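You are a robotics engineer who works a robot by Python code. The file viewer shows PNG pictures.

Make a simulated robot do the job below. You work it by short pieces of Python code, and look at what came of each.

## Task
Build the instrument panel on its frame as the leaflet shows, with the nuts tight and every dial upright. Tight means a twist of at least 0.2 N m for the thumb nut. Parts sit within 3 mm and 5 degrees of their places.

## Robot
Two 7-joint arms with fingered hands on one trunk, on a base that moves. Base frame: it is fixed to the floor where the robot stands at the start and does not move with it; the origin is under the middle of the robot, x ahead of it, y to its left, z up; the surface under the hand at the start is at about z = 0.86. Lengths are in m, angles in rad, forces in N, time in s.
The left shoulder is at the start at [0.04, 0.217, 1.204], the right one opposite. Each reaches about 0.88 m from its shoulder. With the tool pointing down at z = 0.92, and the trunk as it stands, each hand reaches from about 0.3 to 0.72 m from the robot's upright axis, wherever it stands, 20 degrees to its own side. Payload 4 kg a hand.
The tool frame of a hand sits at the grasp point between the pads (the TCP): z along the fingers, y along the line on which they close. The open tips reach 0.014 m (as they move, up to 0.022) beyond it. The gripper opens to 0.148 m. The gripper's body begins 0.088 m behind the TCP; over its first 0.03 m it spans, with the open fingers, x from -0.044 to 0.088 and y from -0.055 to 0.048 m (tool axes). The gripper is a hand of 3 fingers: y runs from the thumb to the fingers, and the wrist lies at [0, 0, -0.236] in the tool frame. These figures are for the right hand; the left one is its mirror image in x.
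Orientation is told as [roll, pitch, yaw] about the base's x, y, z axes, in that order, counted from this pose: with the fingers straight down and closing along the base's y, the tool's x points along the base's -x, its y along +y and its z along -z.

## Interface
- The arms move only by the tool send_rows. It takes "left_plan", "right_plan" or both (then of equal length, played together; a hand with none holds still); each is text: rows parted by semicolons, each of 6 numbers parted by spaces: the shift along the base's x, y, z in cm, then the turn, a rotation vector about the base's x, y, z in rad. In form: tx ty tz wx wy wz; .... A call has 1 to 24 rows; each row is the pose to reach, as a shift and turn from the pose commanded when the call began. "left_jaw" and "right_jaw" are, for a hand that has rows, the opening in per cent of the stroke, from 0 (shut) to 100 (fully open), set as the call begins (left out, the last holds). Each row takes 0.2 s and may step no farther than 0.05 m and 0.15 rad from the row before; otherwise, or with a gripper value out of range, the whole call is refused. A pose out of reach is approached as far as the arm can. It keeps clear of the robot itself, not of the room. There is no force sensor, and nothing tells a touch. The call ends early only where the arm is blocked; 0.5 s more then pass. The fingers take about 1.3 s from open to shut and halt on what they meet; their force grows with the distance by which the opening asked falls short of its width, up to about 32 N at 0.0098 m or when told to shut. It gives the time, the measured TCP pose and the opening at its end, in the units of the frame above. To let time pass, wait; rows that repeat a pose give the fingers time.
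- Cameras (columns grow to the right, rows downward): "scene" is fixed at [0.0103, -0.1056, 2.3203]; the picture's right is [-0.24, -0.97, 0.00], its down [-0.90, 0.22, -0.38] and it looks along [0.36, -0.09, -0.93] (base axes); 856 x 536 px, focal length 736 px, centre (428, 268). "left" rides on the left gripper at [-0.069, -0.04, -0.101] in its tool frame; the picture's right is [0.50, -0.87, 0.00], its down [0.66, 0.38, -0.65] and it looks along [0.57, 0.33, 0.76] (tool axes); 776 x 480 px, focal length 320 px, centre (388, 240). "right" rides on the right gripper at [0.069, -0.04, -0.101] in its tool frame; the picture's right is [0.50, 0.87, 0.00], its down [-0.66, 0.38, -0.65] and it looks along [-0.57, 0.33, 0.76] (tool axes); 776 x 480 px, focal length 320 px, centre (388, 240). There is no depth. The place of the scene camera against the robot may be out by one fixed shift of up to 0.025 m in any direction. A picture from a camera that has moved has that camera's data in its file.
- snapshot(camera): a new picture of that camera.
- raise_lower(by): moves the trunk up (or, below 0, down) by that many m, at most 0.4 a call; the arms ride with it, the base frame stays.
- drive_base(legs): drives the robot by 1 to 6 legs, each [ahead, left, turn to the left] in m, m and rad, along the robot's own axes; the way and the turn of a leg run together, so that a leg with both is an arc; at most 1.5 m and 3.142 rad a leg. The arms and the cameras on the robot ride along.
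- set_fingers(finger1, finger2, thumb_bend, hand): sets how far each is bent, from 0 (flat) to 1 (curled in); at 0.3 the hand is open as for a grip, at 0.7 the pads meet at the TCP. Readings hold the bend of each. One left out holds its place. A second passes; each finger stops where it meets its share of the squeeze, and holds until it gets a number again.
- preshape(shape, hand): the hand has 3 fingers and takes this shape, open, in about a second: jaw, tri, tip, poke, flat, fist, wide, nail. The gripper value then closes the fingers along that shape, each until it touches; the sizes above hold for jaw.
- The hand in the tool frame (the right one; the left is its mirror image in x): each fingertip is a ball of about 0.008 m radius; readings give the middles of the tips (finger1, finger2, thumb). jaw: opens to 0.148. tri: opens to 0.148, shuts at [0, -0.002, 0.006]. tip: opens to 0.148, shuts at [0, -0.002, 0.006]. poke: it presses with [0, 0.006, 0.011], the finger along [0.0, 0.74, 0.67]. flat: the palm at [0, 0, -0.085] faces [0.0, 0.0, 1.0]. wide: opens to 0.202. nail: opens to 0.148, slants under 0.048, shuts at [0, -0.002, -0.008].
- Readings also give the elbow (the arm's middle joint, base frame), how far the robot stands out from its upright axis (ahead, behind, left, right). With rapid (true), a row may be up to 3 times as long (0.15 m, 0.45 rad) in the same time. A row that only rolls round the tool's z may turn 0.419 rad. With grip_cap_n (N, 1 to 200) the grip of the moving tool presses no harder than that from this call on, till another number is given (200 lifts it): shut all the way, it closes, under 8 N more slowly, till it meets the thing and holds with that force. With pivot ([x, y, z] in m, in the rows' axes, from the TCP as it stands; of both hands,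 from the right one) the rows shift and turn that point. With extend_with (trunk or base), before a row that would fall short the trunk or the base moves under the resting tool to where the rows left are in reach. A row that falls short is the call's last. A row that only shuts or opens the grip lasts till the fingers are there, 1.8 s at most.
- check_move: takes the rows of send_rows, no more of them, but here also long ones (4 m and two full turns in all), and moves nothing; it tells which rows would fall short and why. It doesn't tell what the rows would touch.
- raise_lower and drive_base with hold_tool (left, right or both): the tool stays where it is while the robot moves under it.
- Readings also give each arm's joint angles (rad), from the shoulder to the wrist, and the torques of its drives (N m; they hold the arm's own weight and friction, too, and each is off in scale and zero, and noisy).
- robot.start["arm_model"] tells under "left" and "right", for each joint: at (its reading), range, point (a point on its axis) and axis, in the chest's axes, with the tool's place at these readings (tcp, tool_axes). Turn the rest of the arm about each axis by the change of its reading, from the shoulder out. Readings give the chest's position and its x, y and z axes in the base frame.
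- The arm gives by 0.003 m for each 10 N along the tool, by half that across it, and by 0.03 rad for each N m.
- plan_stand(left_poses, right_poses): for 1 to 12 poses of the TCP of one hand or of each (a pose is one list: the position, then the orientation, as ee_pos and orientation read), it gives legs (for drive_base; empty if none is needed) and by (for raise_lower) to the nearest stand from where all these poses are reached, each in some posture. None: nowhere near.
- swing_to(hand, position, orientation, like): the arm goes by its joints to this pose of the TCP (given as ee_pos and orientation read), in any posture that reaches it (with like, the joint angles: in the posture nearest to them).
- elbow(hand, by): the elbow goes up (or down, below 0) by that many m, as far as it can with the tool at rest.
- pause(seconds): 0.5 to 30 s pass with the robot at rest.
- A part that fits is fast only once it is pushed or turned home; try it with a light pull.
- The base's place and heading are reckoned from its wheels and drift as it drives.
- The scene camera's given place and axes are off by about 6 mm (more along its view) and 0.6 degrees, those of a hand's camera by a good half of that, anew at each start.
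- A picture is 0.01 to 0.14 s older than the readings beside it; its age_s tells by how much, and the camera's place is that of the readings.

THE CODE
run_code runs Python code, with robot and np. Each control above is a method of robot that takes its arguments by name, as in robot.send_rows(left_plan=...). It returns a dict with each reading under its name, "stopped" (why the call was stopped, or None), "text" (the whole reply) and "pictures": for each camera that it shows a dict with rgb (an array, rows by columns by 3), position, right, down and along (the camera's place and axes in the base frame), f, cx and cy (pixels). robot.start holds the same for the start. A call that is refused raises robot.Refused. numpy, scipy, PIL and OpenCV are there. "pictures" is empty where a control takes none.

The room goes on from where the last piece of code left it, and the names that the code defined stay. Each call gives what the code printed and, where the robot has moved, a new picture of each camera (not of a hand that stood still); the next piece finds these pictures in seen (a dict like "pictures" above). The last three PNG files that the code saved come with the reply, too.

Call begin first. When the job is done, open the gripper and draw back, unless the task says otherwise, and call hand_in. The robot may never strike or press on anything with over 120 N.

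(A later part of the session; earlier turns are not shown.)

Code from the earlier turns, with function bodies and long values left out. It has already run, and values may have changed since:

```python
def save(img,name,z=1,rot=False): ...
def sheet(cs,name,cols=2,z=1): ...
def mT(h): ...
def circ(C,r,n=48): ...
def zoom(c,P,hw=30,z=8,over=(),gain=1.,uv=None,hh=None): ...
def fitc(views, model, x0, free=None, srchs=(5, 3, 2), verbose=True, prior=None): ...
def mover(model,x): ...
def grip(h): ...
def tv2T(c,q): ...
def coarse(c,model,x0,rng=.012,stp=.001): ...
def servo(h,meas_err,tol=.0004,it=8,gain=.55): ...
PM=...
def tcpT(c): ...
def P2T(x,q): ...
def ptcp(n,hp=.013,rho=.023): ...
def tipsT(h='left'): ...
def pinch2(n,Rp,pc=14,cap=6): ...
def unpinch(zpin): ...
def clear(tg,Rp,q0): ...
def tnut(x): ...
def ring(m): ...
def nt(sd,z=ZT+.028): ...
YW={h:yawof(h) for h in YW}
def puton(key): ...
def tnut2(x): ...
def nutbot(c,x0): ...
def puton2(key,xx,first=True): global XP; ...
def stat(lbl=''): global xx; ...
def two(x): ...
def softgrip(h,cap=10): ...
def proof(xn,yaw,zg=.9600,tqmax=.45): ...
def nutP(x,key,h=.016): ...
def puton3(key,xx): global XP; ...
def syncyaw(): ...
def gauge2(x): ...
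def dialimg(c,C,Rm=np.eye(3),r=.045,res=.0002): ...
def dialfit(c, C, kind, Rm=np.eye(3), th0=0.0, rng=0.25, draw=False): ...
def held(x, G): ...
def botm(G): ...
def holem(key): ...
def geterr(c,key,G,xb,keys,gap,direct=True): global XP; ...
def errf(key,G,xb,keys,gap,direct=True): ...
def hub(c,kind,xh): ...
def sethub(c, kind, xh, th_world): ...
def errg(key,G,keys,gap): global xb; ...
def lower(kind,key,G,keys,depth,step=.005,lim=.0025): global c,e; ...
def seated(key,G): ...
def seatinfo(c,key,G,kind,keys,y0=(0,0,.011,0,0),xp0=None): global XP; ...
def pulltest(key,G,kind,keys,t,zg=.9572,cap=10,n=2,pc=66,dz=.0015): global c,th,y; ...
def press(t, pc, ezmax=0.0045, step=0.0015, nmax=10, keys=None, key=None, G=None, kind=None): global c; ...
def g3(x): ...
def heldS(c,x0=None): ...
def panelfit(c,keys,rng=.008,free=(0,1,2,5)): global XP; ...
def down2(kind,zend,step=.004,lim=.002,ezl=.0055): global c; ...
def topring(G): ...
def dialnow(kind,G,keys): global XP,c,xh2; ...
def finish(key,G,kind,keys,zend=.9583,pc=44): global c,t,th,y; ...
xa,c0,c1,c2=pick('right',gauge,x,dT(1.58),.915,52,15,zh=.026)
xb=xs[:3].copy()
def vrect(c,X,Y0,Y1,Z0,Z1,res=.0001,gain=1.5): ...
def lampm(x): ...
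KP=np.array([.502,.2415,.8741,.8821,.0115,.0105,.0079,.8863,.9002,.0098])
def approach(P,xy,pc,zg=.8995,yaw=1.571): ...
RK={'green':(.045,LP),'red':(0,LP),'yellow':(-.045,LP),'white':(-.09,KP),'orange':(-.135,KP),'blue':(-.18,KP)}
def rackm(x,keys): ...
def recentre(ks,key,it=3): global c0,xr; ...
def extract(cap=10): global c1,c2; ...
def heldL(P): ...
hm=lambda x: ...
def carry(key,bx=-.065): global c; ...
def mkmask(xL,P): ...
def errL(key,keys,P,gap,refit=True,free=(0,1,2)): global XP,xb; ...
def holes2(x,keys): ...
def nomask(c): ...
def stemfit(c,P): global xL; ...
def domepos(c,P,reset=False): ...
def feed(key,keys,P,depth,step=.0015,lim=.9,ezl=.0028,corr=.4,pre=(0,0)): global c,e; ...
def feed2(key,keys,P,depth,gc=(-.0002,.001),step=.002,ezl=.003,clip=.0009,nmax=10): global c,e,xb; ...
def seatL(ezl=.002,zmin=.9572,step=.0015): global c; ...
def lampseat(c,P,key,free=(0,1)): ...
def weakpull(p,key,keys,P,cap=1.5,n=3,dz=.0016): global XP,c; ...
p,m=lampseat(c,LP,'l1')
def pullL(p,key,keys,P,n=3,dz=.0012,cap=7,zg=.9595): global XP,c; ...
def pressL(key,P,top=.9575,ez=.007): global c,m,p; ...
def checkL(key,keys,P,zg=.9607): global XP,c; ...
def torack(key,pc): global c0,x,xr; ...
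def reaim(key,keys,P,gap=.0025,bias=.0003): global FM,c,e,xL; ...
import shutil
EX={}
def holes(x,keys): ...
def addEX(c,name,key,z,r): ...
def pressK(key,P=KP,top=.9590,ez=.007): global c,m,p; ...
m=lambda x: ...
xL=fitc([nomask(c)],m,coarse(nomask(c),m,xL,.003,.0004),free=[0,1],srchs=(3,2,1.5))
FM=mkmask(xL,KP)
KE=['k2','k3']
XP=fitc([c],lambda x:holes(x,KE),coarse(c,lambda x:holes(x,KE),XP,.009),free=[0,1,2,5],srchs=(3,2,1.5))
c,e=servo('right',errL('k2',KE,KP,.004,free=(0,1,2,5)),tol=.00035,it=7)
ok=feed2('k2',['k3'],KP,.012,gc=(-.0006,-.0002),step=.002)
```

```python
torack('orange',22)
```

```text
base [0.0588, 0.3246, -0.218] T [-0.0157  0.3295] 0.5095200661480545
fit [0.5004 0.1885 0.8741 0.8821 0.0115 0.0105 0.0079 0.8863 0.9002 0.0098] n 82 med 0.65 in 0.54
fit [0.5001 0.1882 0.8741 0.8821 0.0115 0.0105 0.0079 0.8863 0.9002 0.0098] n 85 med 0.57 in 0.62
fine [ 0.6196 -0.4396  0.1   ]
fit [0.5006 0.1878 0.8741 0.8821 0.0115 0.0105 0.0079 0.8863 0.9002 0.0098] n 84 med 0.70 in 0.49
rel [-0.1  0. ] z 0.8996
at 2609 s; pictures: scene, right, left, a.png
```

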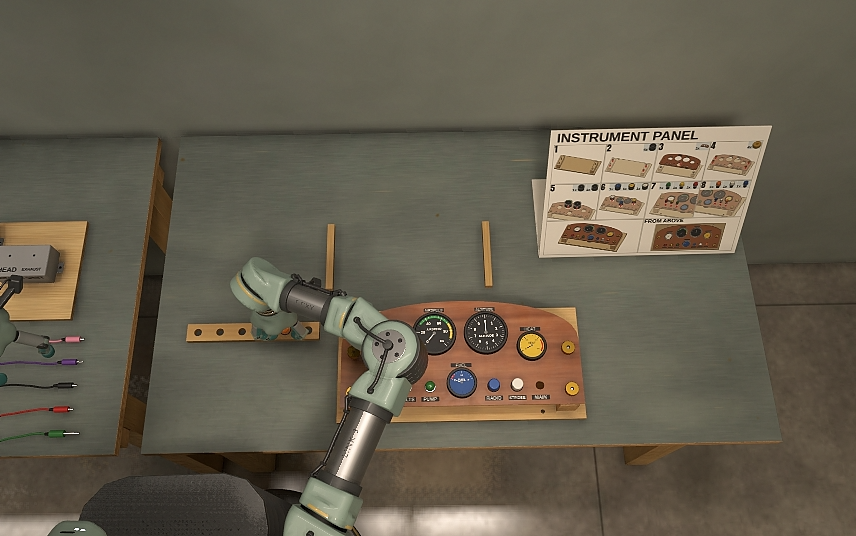

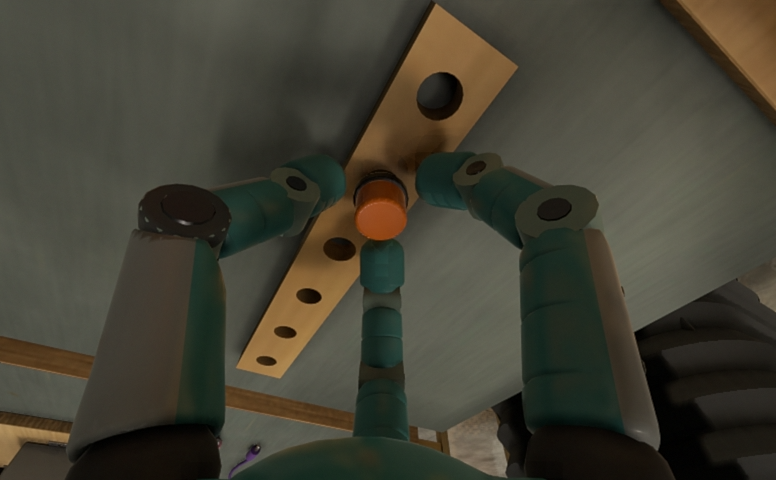

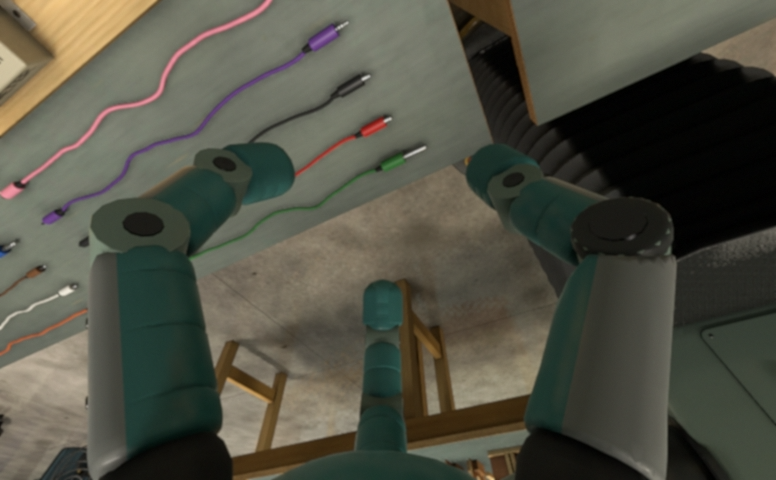

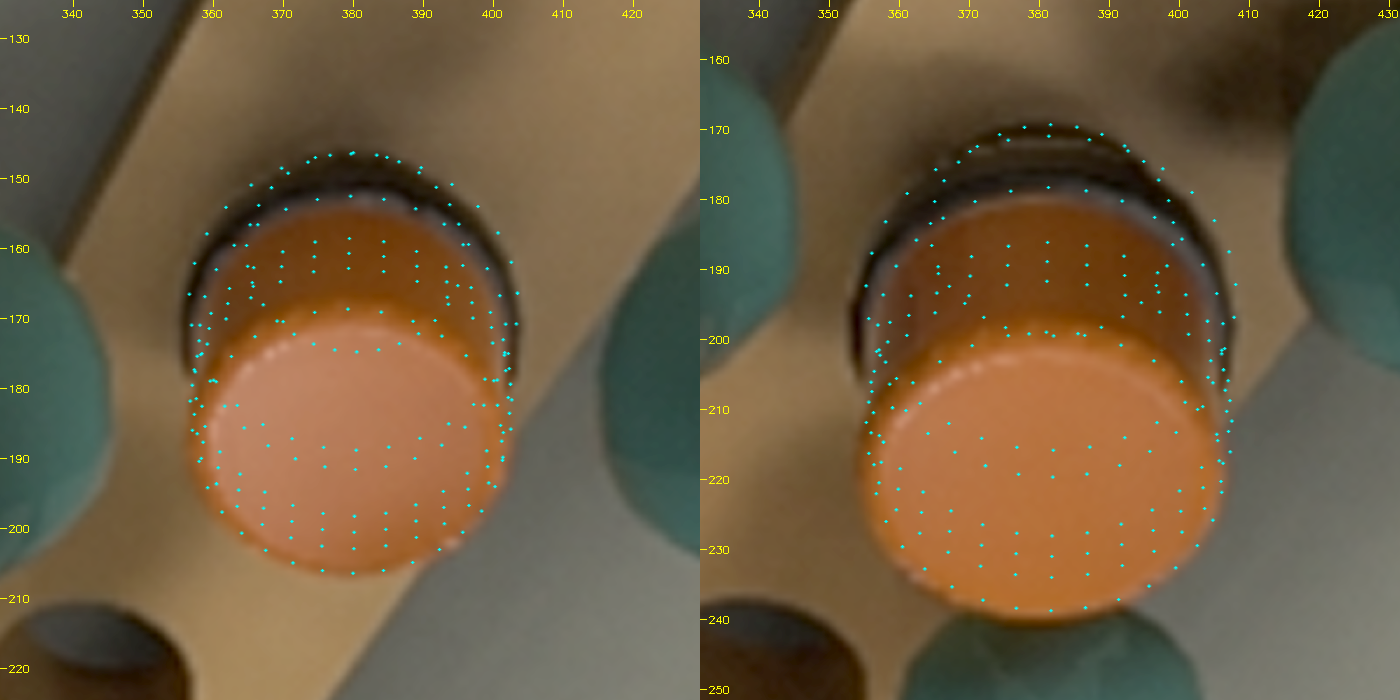

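```python
recentre(None,'orange'); z0_=mT('right')[0][2]; extract(cap=8); zf=.8821-(tcpT(c1)[0][2]+z0_)/2; print(zf)
```

```text
e [0.1 0.6] [81.    0.66  0.54]
right w 0.0161 bend [0.66, 0.65, 0.65] tips [[0.0134, 0.0083, 0.0054], [-0.0145, 0.0073, 0.0065], [0.0004, -0.0156, 0.0053]]
ez 1.3 0.0161 [15.4 -0.5  7.3]
ez -0.6 0.0161 [15.4 -1.   7.4]
ez -0.9 0.0161 [15.3 -0.1  7.4]
ez -0.8 0.0161 [15.1 -0.2  7.4]
right w 0.0161 bend [0.66, 0.65, 0.65] tips [[0.0134, 0.0083, 0.0054], [-0.0145, 0.0073, 0.0065], [0.0004, -0.0156, 0.0053]]
-0.01739999999999997
at 2615 s; pictures: scene, right, a.png
```

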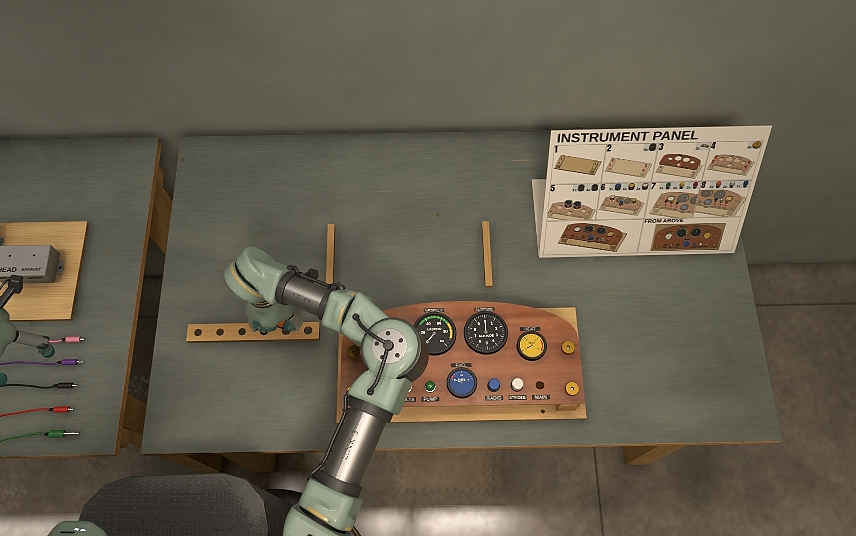

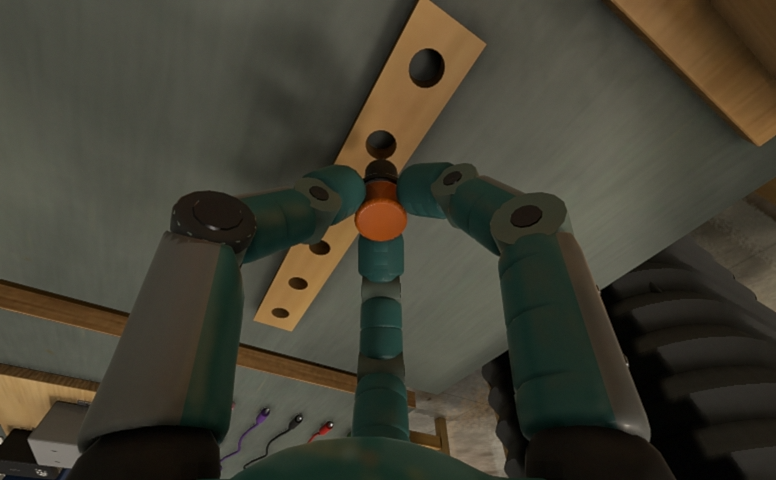

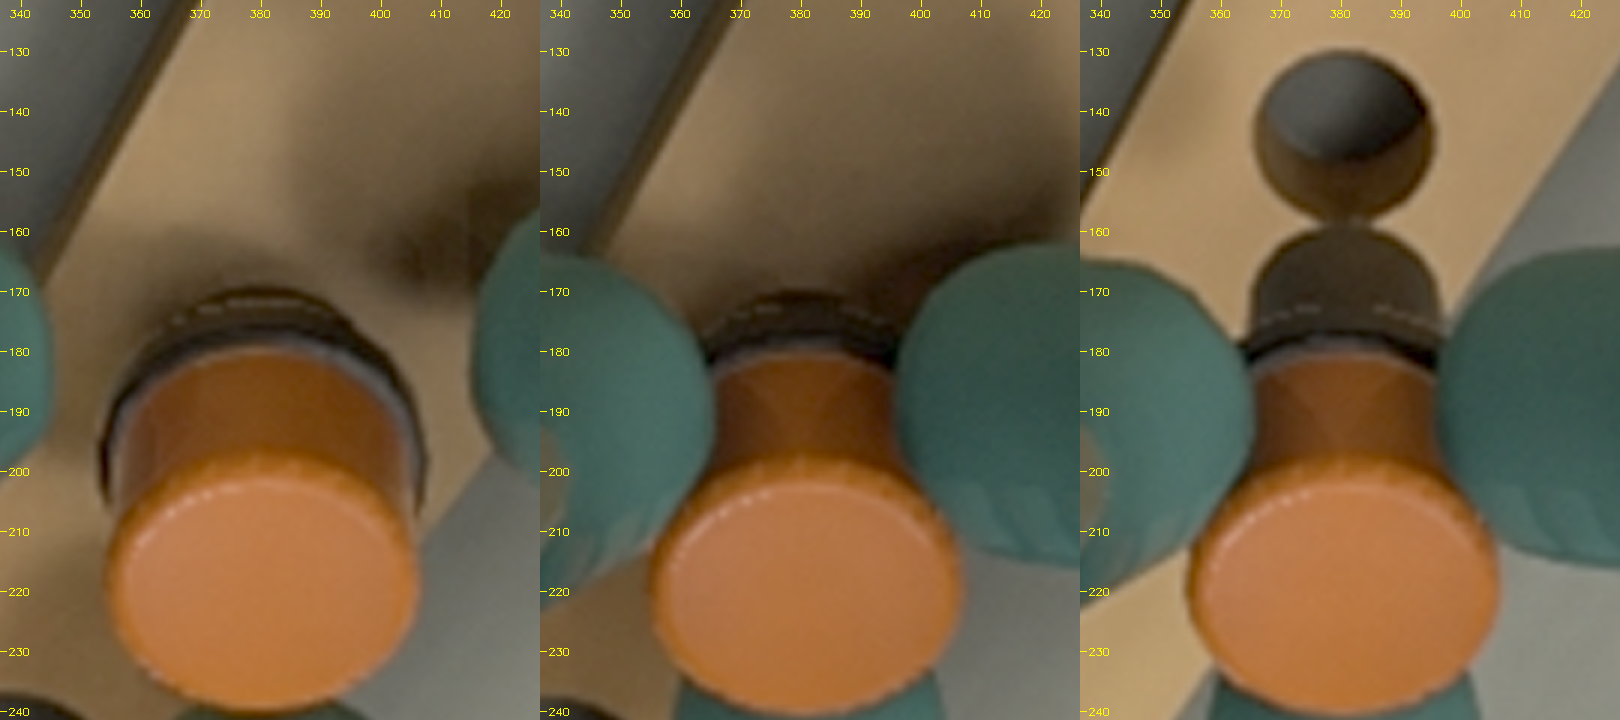

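```python
XP[:]=[0.347,-0.1665,0.9415,0,0,-0.003]; carry('k3')
xL[2]=zf-.0005; m=lambda x:heldL(KP)(x)[3:]; xL=fitc([nomask(c)],m,coarse(nomask(c),m,xL,.003,.0004),free=[0,1],srchs=(3,2,1.5)); FM=mkmask(xL,KP); c['fm']=FM
XP=fitc([c],lambda x:holes(x,['k3']),coarse(c,lambda x:holes(x,['k3']),XP,.009),free=[0,1],srchs=(3,2,1.5))
save(zoom(c,None,60,8,mover(lambda x:holes(x,['k3']),XP),uv=(383,165),hh=60,gain=1.8),'b.png')
```

```text
base [-0.11, -0.1526, -0.226] T [-0.0729 -0.1734] 0.05115383004339549
right w 0.0162 bend [0.66, 0.66, 0.65] tips [[0.0134, 0.0083, 0.0054], [-0.0145, 0.0073, 0.0065], [0.0004, -0.0156, 0.0053]]
fit [ 0.001  -0.0001 -0.0179  0.0187  0.0075  0.      0.    ] n 31 med 0.11 in 1.00
fit [ 0.3486 -0.1712  0.9415  0.      0.     -0.003 ] n 75 med 0.34 in 0.83
at 2623 s; pictures: scene, right, left, a.png, b.png
```

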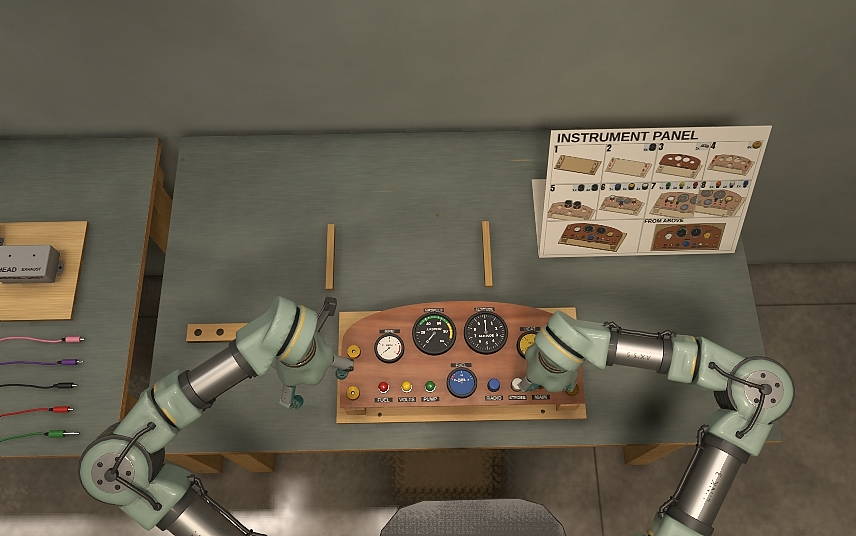

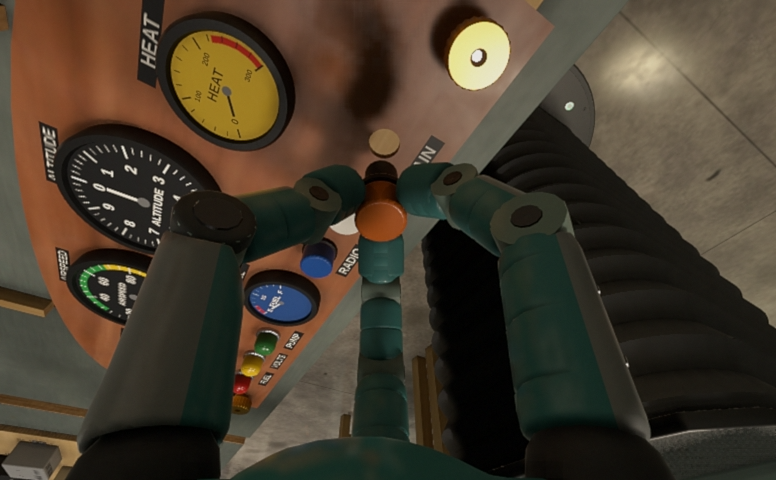

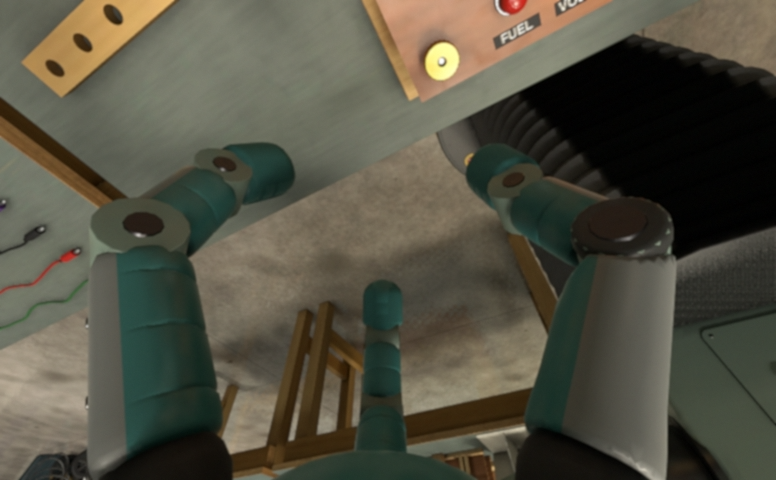

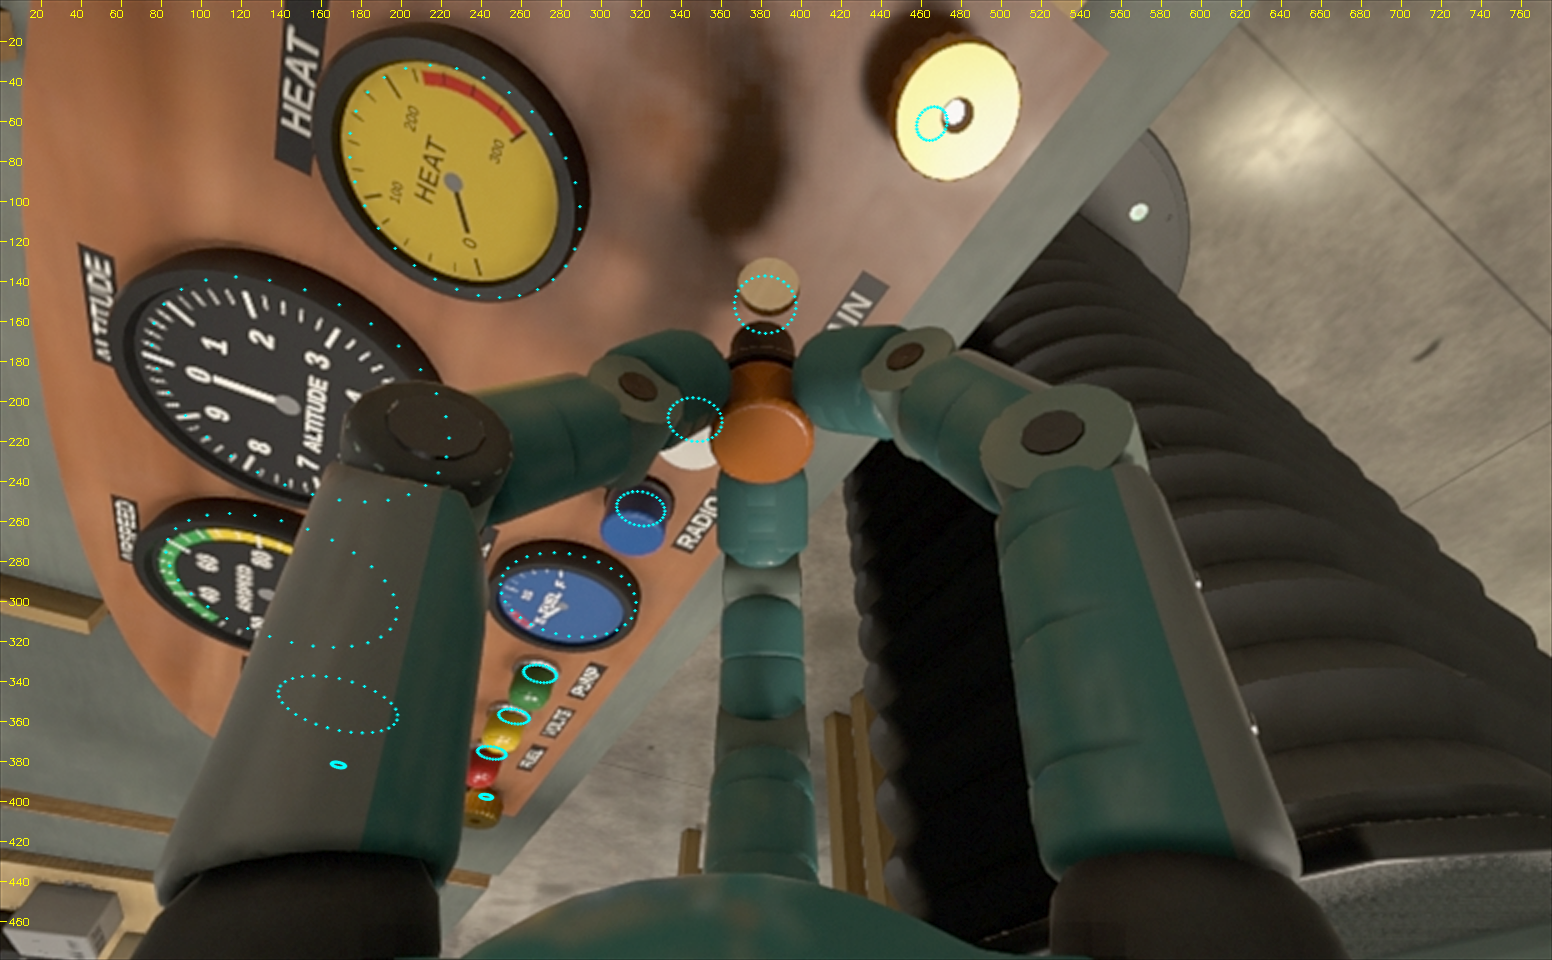

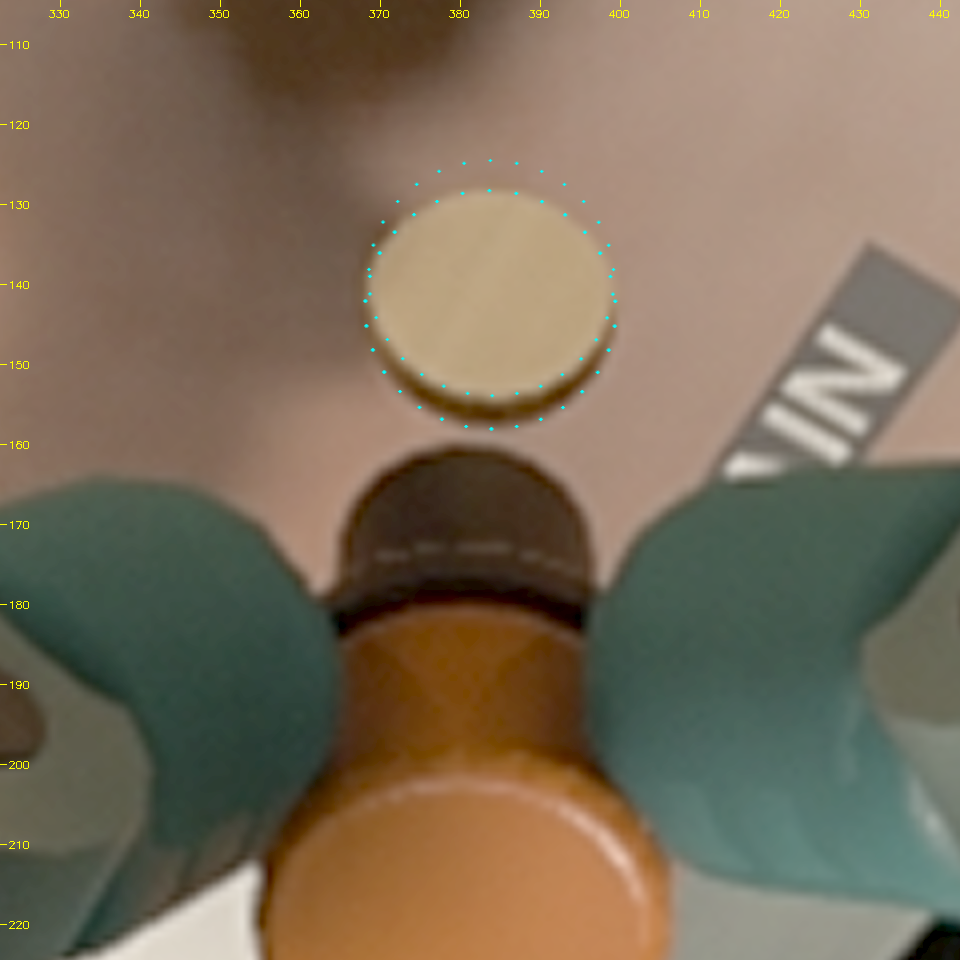

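```python
addEX(c,'HG','heat',.0105,.0281); addEX(c,'LG','alt',.0105,.042)
KE=['k3','HG','LG']
save(zoom(c,None,220,4,mover(lambda x:holes(x,KE),XP),uv=(240,140),hh=130,gain=1.5),'b.png')
```

```text
fit [ 0.0863 -0.1377] n 33 med 0.22 in 0.85
HG [-0.4 -0.7]
fit [ 0.1146 -0.0508] n 22 med 0.16 in 0.95
LG [-0.1 -0.8]
at 2623 s; pictures: b.png
```

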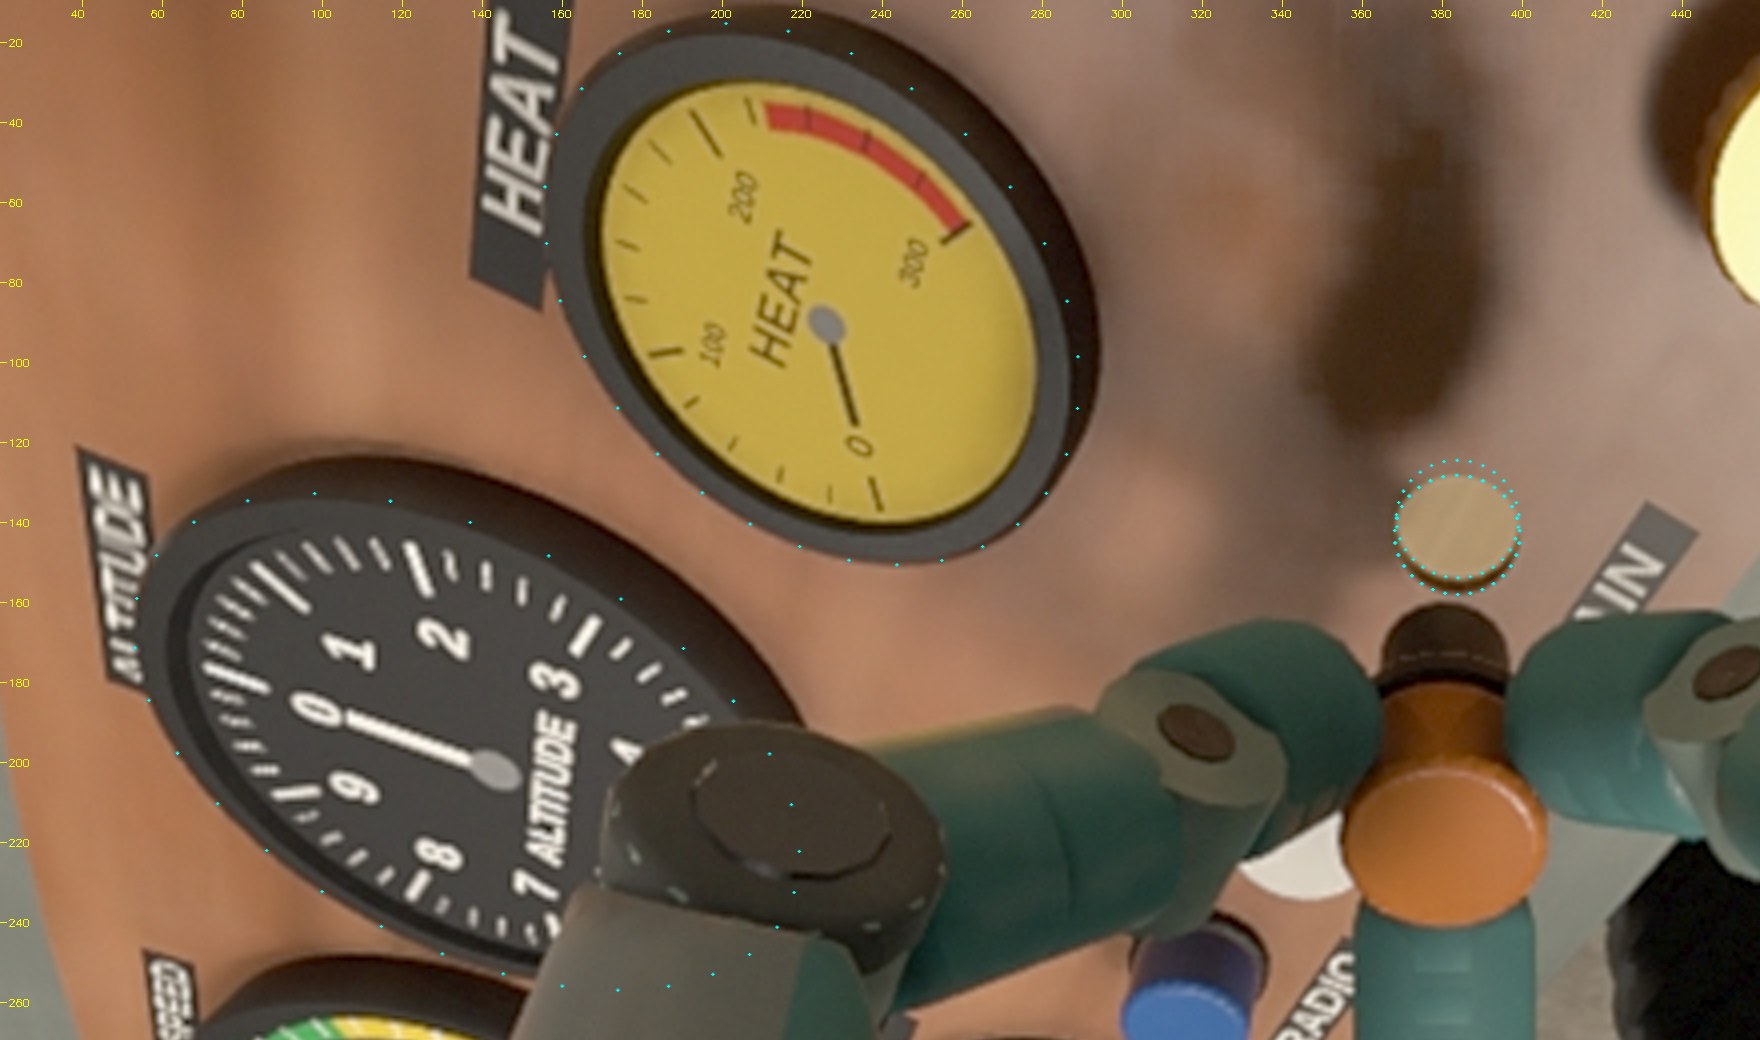

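```python
c,e=servo('right',errL('k3',KE,KP,.004,free=(0,1,2,5)),tol=.00035,it=7)
print(XP, mT('right')[0])
save(zoom(c,None,30,14,[circ(P2T(XP,[*PM['k3'][:2],0]),PM['k3'][2],24),circ(tv2T(c,xb),xL[4],24)],uv=(383,172),gain=2.0),'b.png')
```

```text
hole [ 0.359  -0.3192  0.9415] [130.     0.24   0.86] xb [  1.05  -0.07 -36.6 ]
  err mm [  1.19  -4.5  -20.18] z 1.0023
   hole [ 0.3585 -0.3184  0.9422] [80.    0.09  0.91] xb [  1.05  -0.06 -36.6 ]
  err mm [ 0.7  -0.63 -4.68] z 0.9875
   hole [ 0.3586 -0.3193  0.9426] [72.    0.14  0.93] xb [  0.75  -0.18 -36.6 ]
  err mm [ 0.11  0.6  -0.5 ] z 0.9837
   hole [ 0.3586 -0.3194  0.9426] [75.    0.11  0.93] xb [  0.75  -0.18 -36.6 ]
  err mm [-0.04  0.23 -0.24] z 0.9834
[ 0.3482 -0.1713  0.9426  0.      0.     -0.0026] [ 0.3583 -0.3205  0.9834]
at 2625 s; pictures: scene, right, b.png
```

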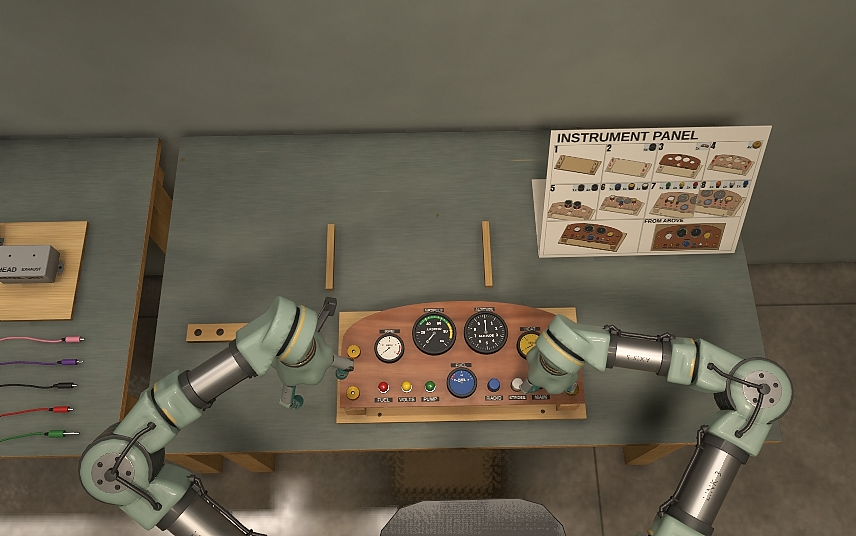

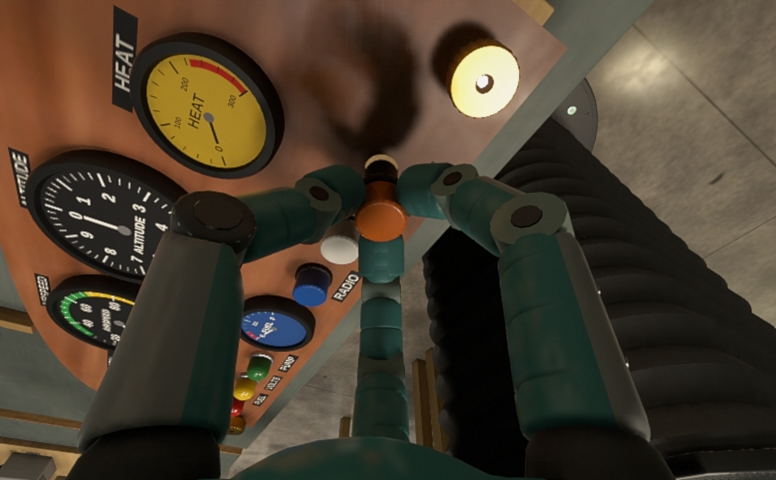

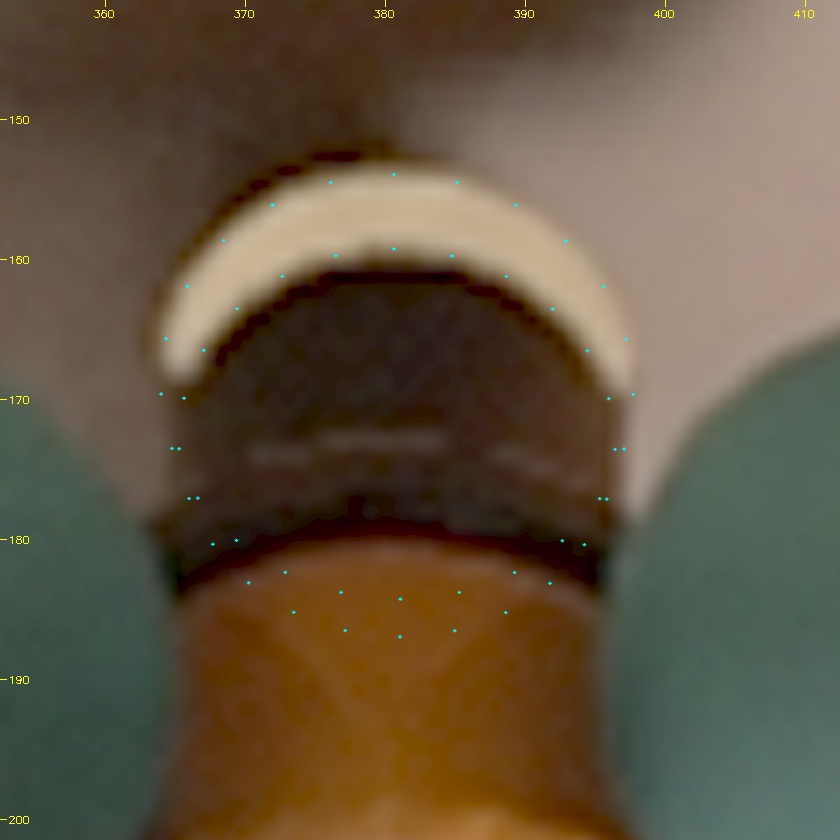

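```python
ok=feed('k3',KE,KP,.004,step=.0016,corr=.5,pre=np.clip(e[:2]*.6,-.0004,.0004)+[.0000,-.0002],lim=1.2); print(ok)
```

```text
hole [ 0.3586 -0.3194  0.9426] [75.    0.11  0.93] xb [  0.75  -0.18 -36.6 ]
   hole [ 0.3589 -0.3189  0.942 ] [74.    0.12  0.86] xb [  0.75  -0.18 -36.6 ]
z 0.9805 e [-0.2 -0.7 -1.9] dome [ 0.26 -0.14  0.24] ez -1.0 w 0.0165 tq [12.9 -1.3  7. ]
   hole [ 0.3587 -0.3192  0.9426] [66.    0.14  0.85] xb [  0.75  -0.18 -36.6 ]
z 0.9799 e [-0.4 -0.3 -0.7] dome [ 0.24 -0.13  0.24] ez -0.0 w 0.0164 tq [12.5 -0.7  6.8]
   hole [ 0.3598 -0.3199  0.9425] [58.    0.17  0.83] xb [  0.75  -0.18 -36.6 ]
z 0.9784 e [-0.5 -0.7  0.7] dome [ 0.24 -0.12  0.23] ez 0.1 w 0.0164 tq [12.5 -1.6  6.8]
   hole [ 0.3591 -0.3196  0.9421] [50.    0.21  0.84] xb [  0.75  -0.18 -36.6 ]
z 0.9755 e [-0.7 -1.1  3.2] dome [0.28 0.35 0.45] ez -1.2 w 0.0149 tq [12.8 -1.4  7. ]
   hole [ 0.359  -0.3197  0.9432] [47.    0.19  0.87] xb [  0.75  -0.18 -36.6 ]
z 0.9755 e [-0.4 -0.3  4.3] dome [-0.26 -0.03 -0.07] ez 0.4 w 0.0156 tq [12.5 -0.2  6.5]
True
at 2628 s; pictures: scene, right, a.png
```

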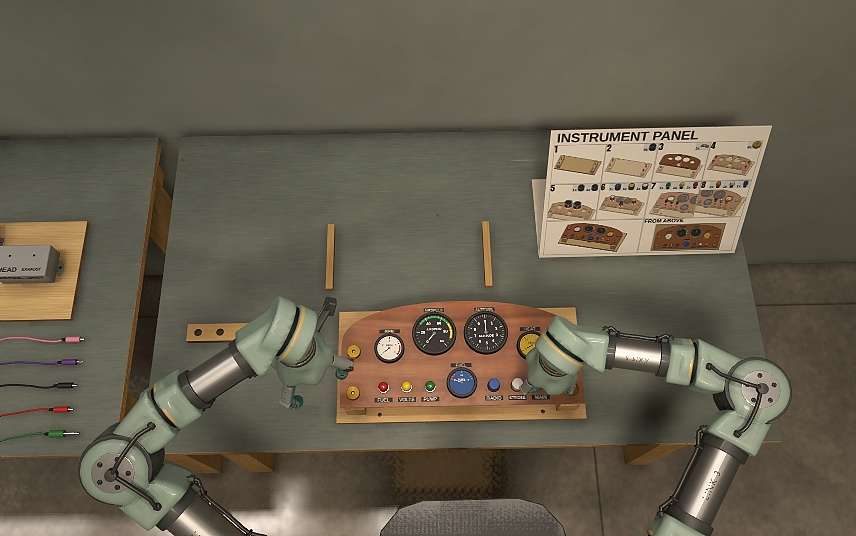

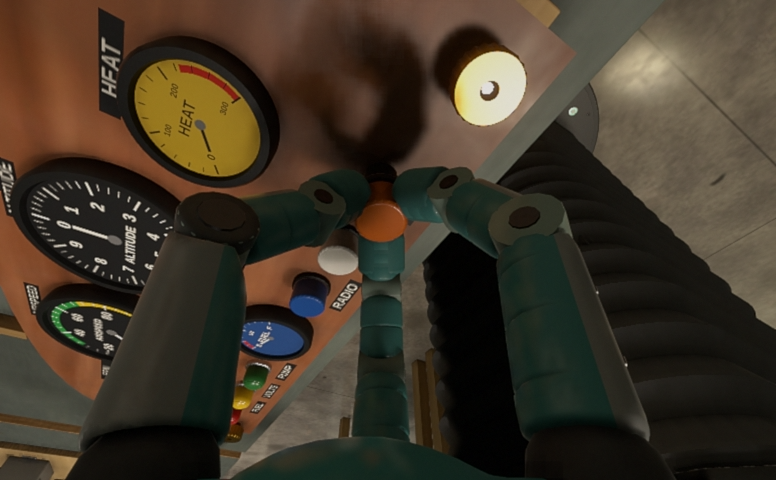

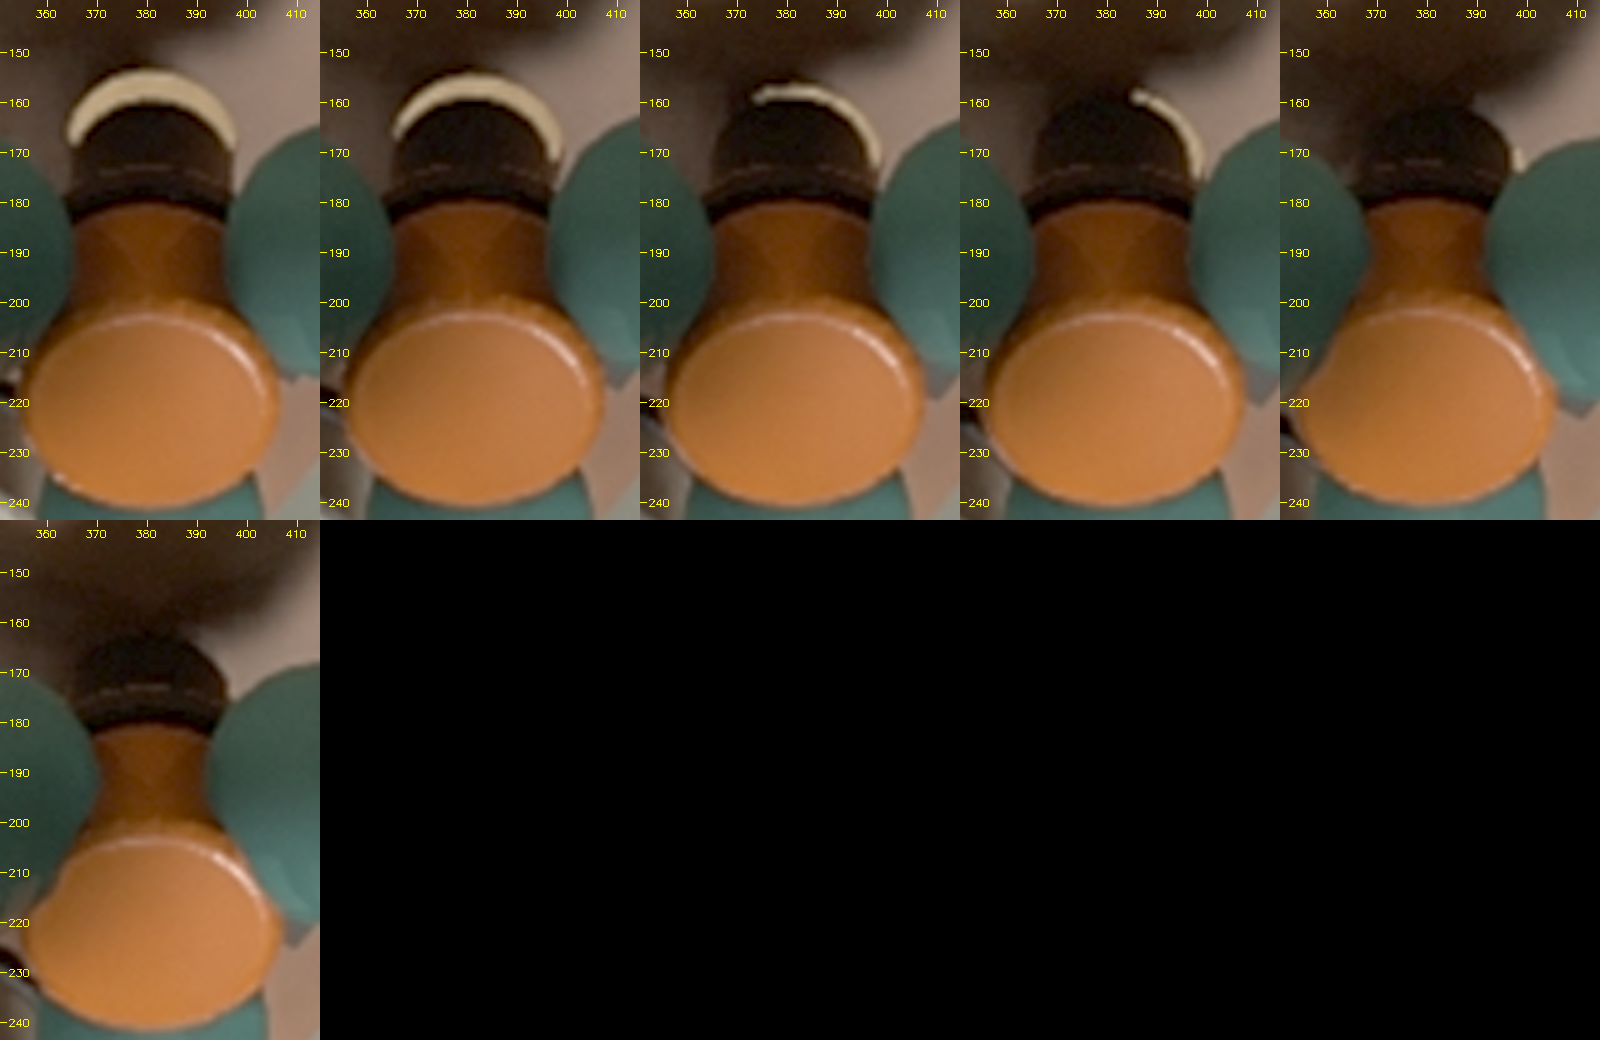

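```python
grip('right')
ok=feed2('k3',['HG','LG'],KP,.012,gc=(xb[0],xb[1]),step=.002); print(ok); grip('right')
```

```text
right w 0.0156 bend [0.68, 0.67, 0.66] tips [[0.0111, 0.0073, 0.005], [-0.0125, 0.0074, 0.0056], [0.0007, -0.013, 0.0052]]
   hole [ 0.359  -0.3197  0.9432] [47.    0.2   0.91] xb [  0.75  -0.18 -36.6 ]
   hole [ 0.3586 -0.3188  0.9441] [45.    0.15  0.84] xb [  0.75  -0.18 -36.6 ]
z 0.9742 e [ 0.2 -0.2  6.5] ez 1.1 w 0.0157 tq [12.7 -0.4  6.3] tipz [4.8 5.6 5.2]
   hole [ 0.3572 -0.3195  0.9434] [39.    0.12  0.92] xb [  0.75  -0.18 -36.6 ]
z 0.9726 e [ 0.  -0.2  7.3] ez 1.5 w 0.0157 tq [12.2 -0.7  6.1] tipz [4.8 5.6 5.2]
   hole [ 0.3581 -0.3198  0.9432] [35.    0.12  0.89] xb [  0.75  -0.18 -36.6 ]
z 0.9700 e [ 0.5 -0.1  9.8] ez 0.9 w 0.0157 tq [12.6 -0.4  6.3] tipz [4.8 5.6 5.2]
   hole [ 0.359  -0.3203  0.9424] [31.    0.1   0.87] xb [  0.75  -0.18 -36.6 ]
z 0.9675 e [ 0.1 -0.2 11.5] ez 0.4 w 0.0153 tq [12.3 -1.   6.1] tipz [4.8 5.6 4.3]
True
right w 0.0153 bend [0.68, 0.67, 0.66] tips [[0.0121, 0.007, 0.0048], [-0.0125, 0.0074, 0.0056], [-0.0002, -0.0143, 0.0043]]
at 2631 s; pictures: scene, right, a.png
```

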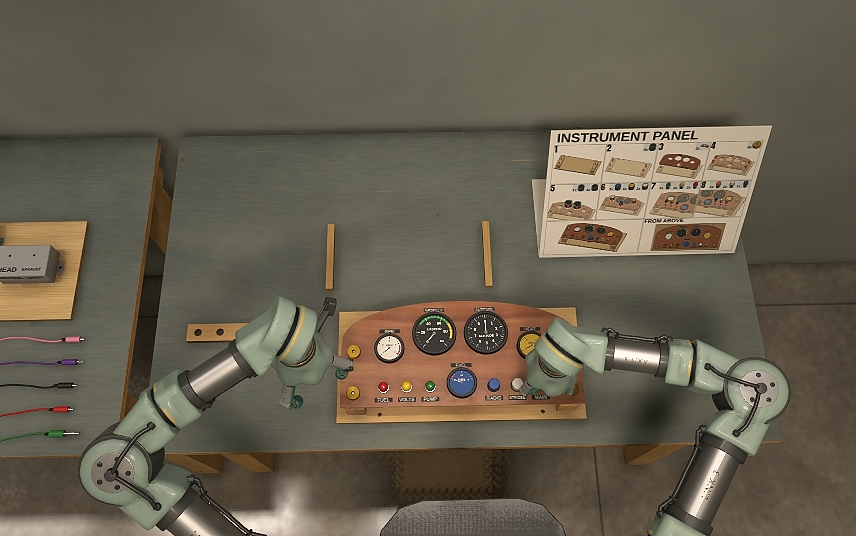

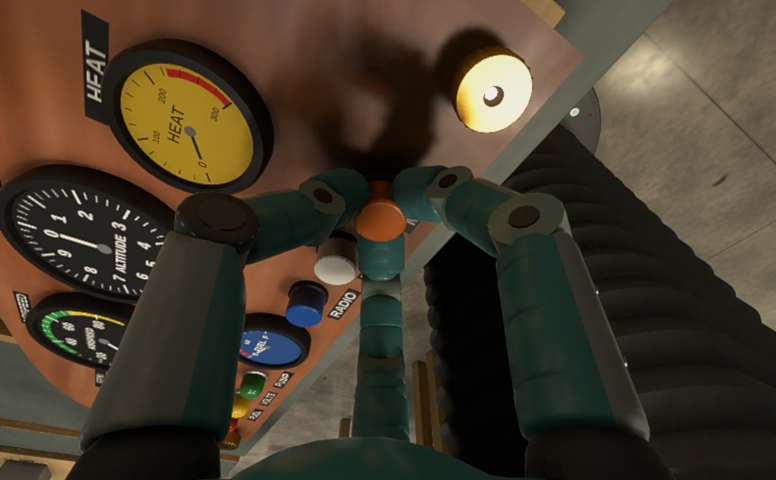

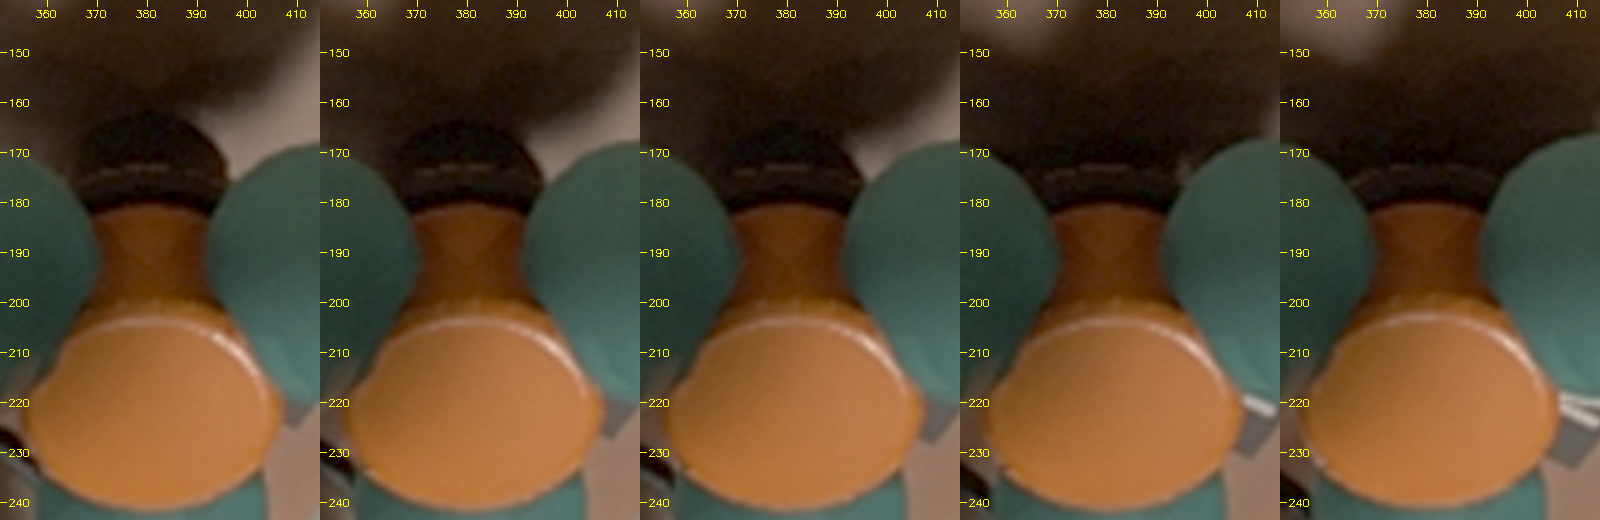

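```python
seatL(ezl=.0018,zmin=.9575)
```

```text
p [ 0.3589 -0.32    0.9658] ez 0.2 w 0.0154 tq [12.7 -0.6  6.3] tipz [4.8 5.6 4.3]
p [ 0.3569 -0.3204  0.9632] ez -0.9 w 0.0158 tq [12.3 -0.7  6. ] tipz [4.3 5.6 4.8]
p [ 0.3583 -0.3198  0.9626] ez -0.0 w 0.0158 tq [12.4 -0.8  6. ] tipz [4.3 5.6 4.8]
p [ 0.3584 -0.3195  0.9614] ez 0.3 w 0.0158 tq [12.1 -0.2  6. ] tipz [5.4 5.6 5.3]
p [ 0.3574 -0.3195  0.9596] ez -0.0 w 0.0158 tq [12.3 -0.9  6. ] tipz [5.4 5.6 5.3]
p [ 0.3579 -0.3199  0.9573] ez -0.8 w 0.0158 tq [12.4 -0.7  6. ] tipz [5.4 5.6 5.3]
at 2637 s; pictures: scene, right, a.png
```

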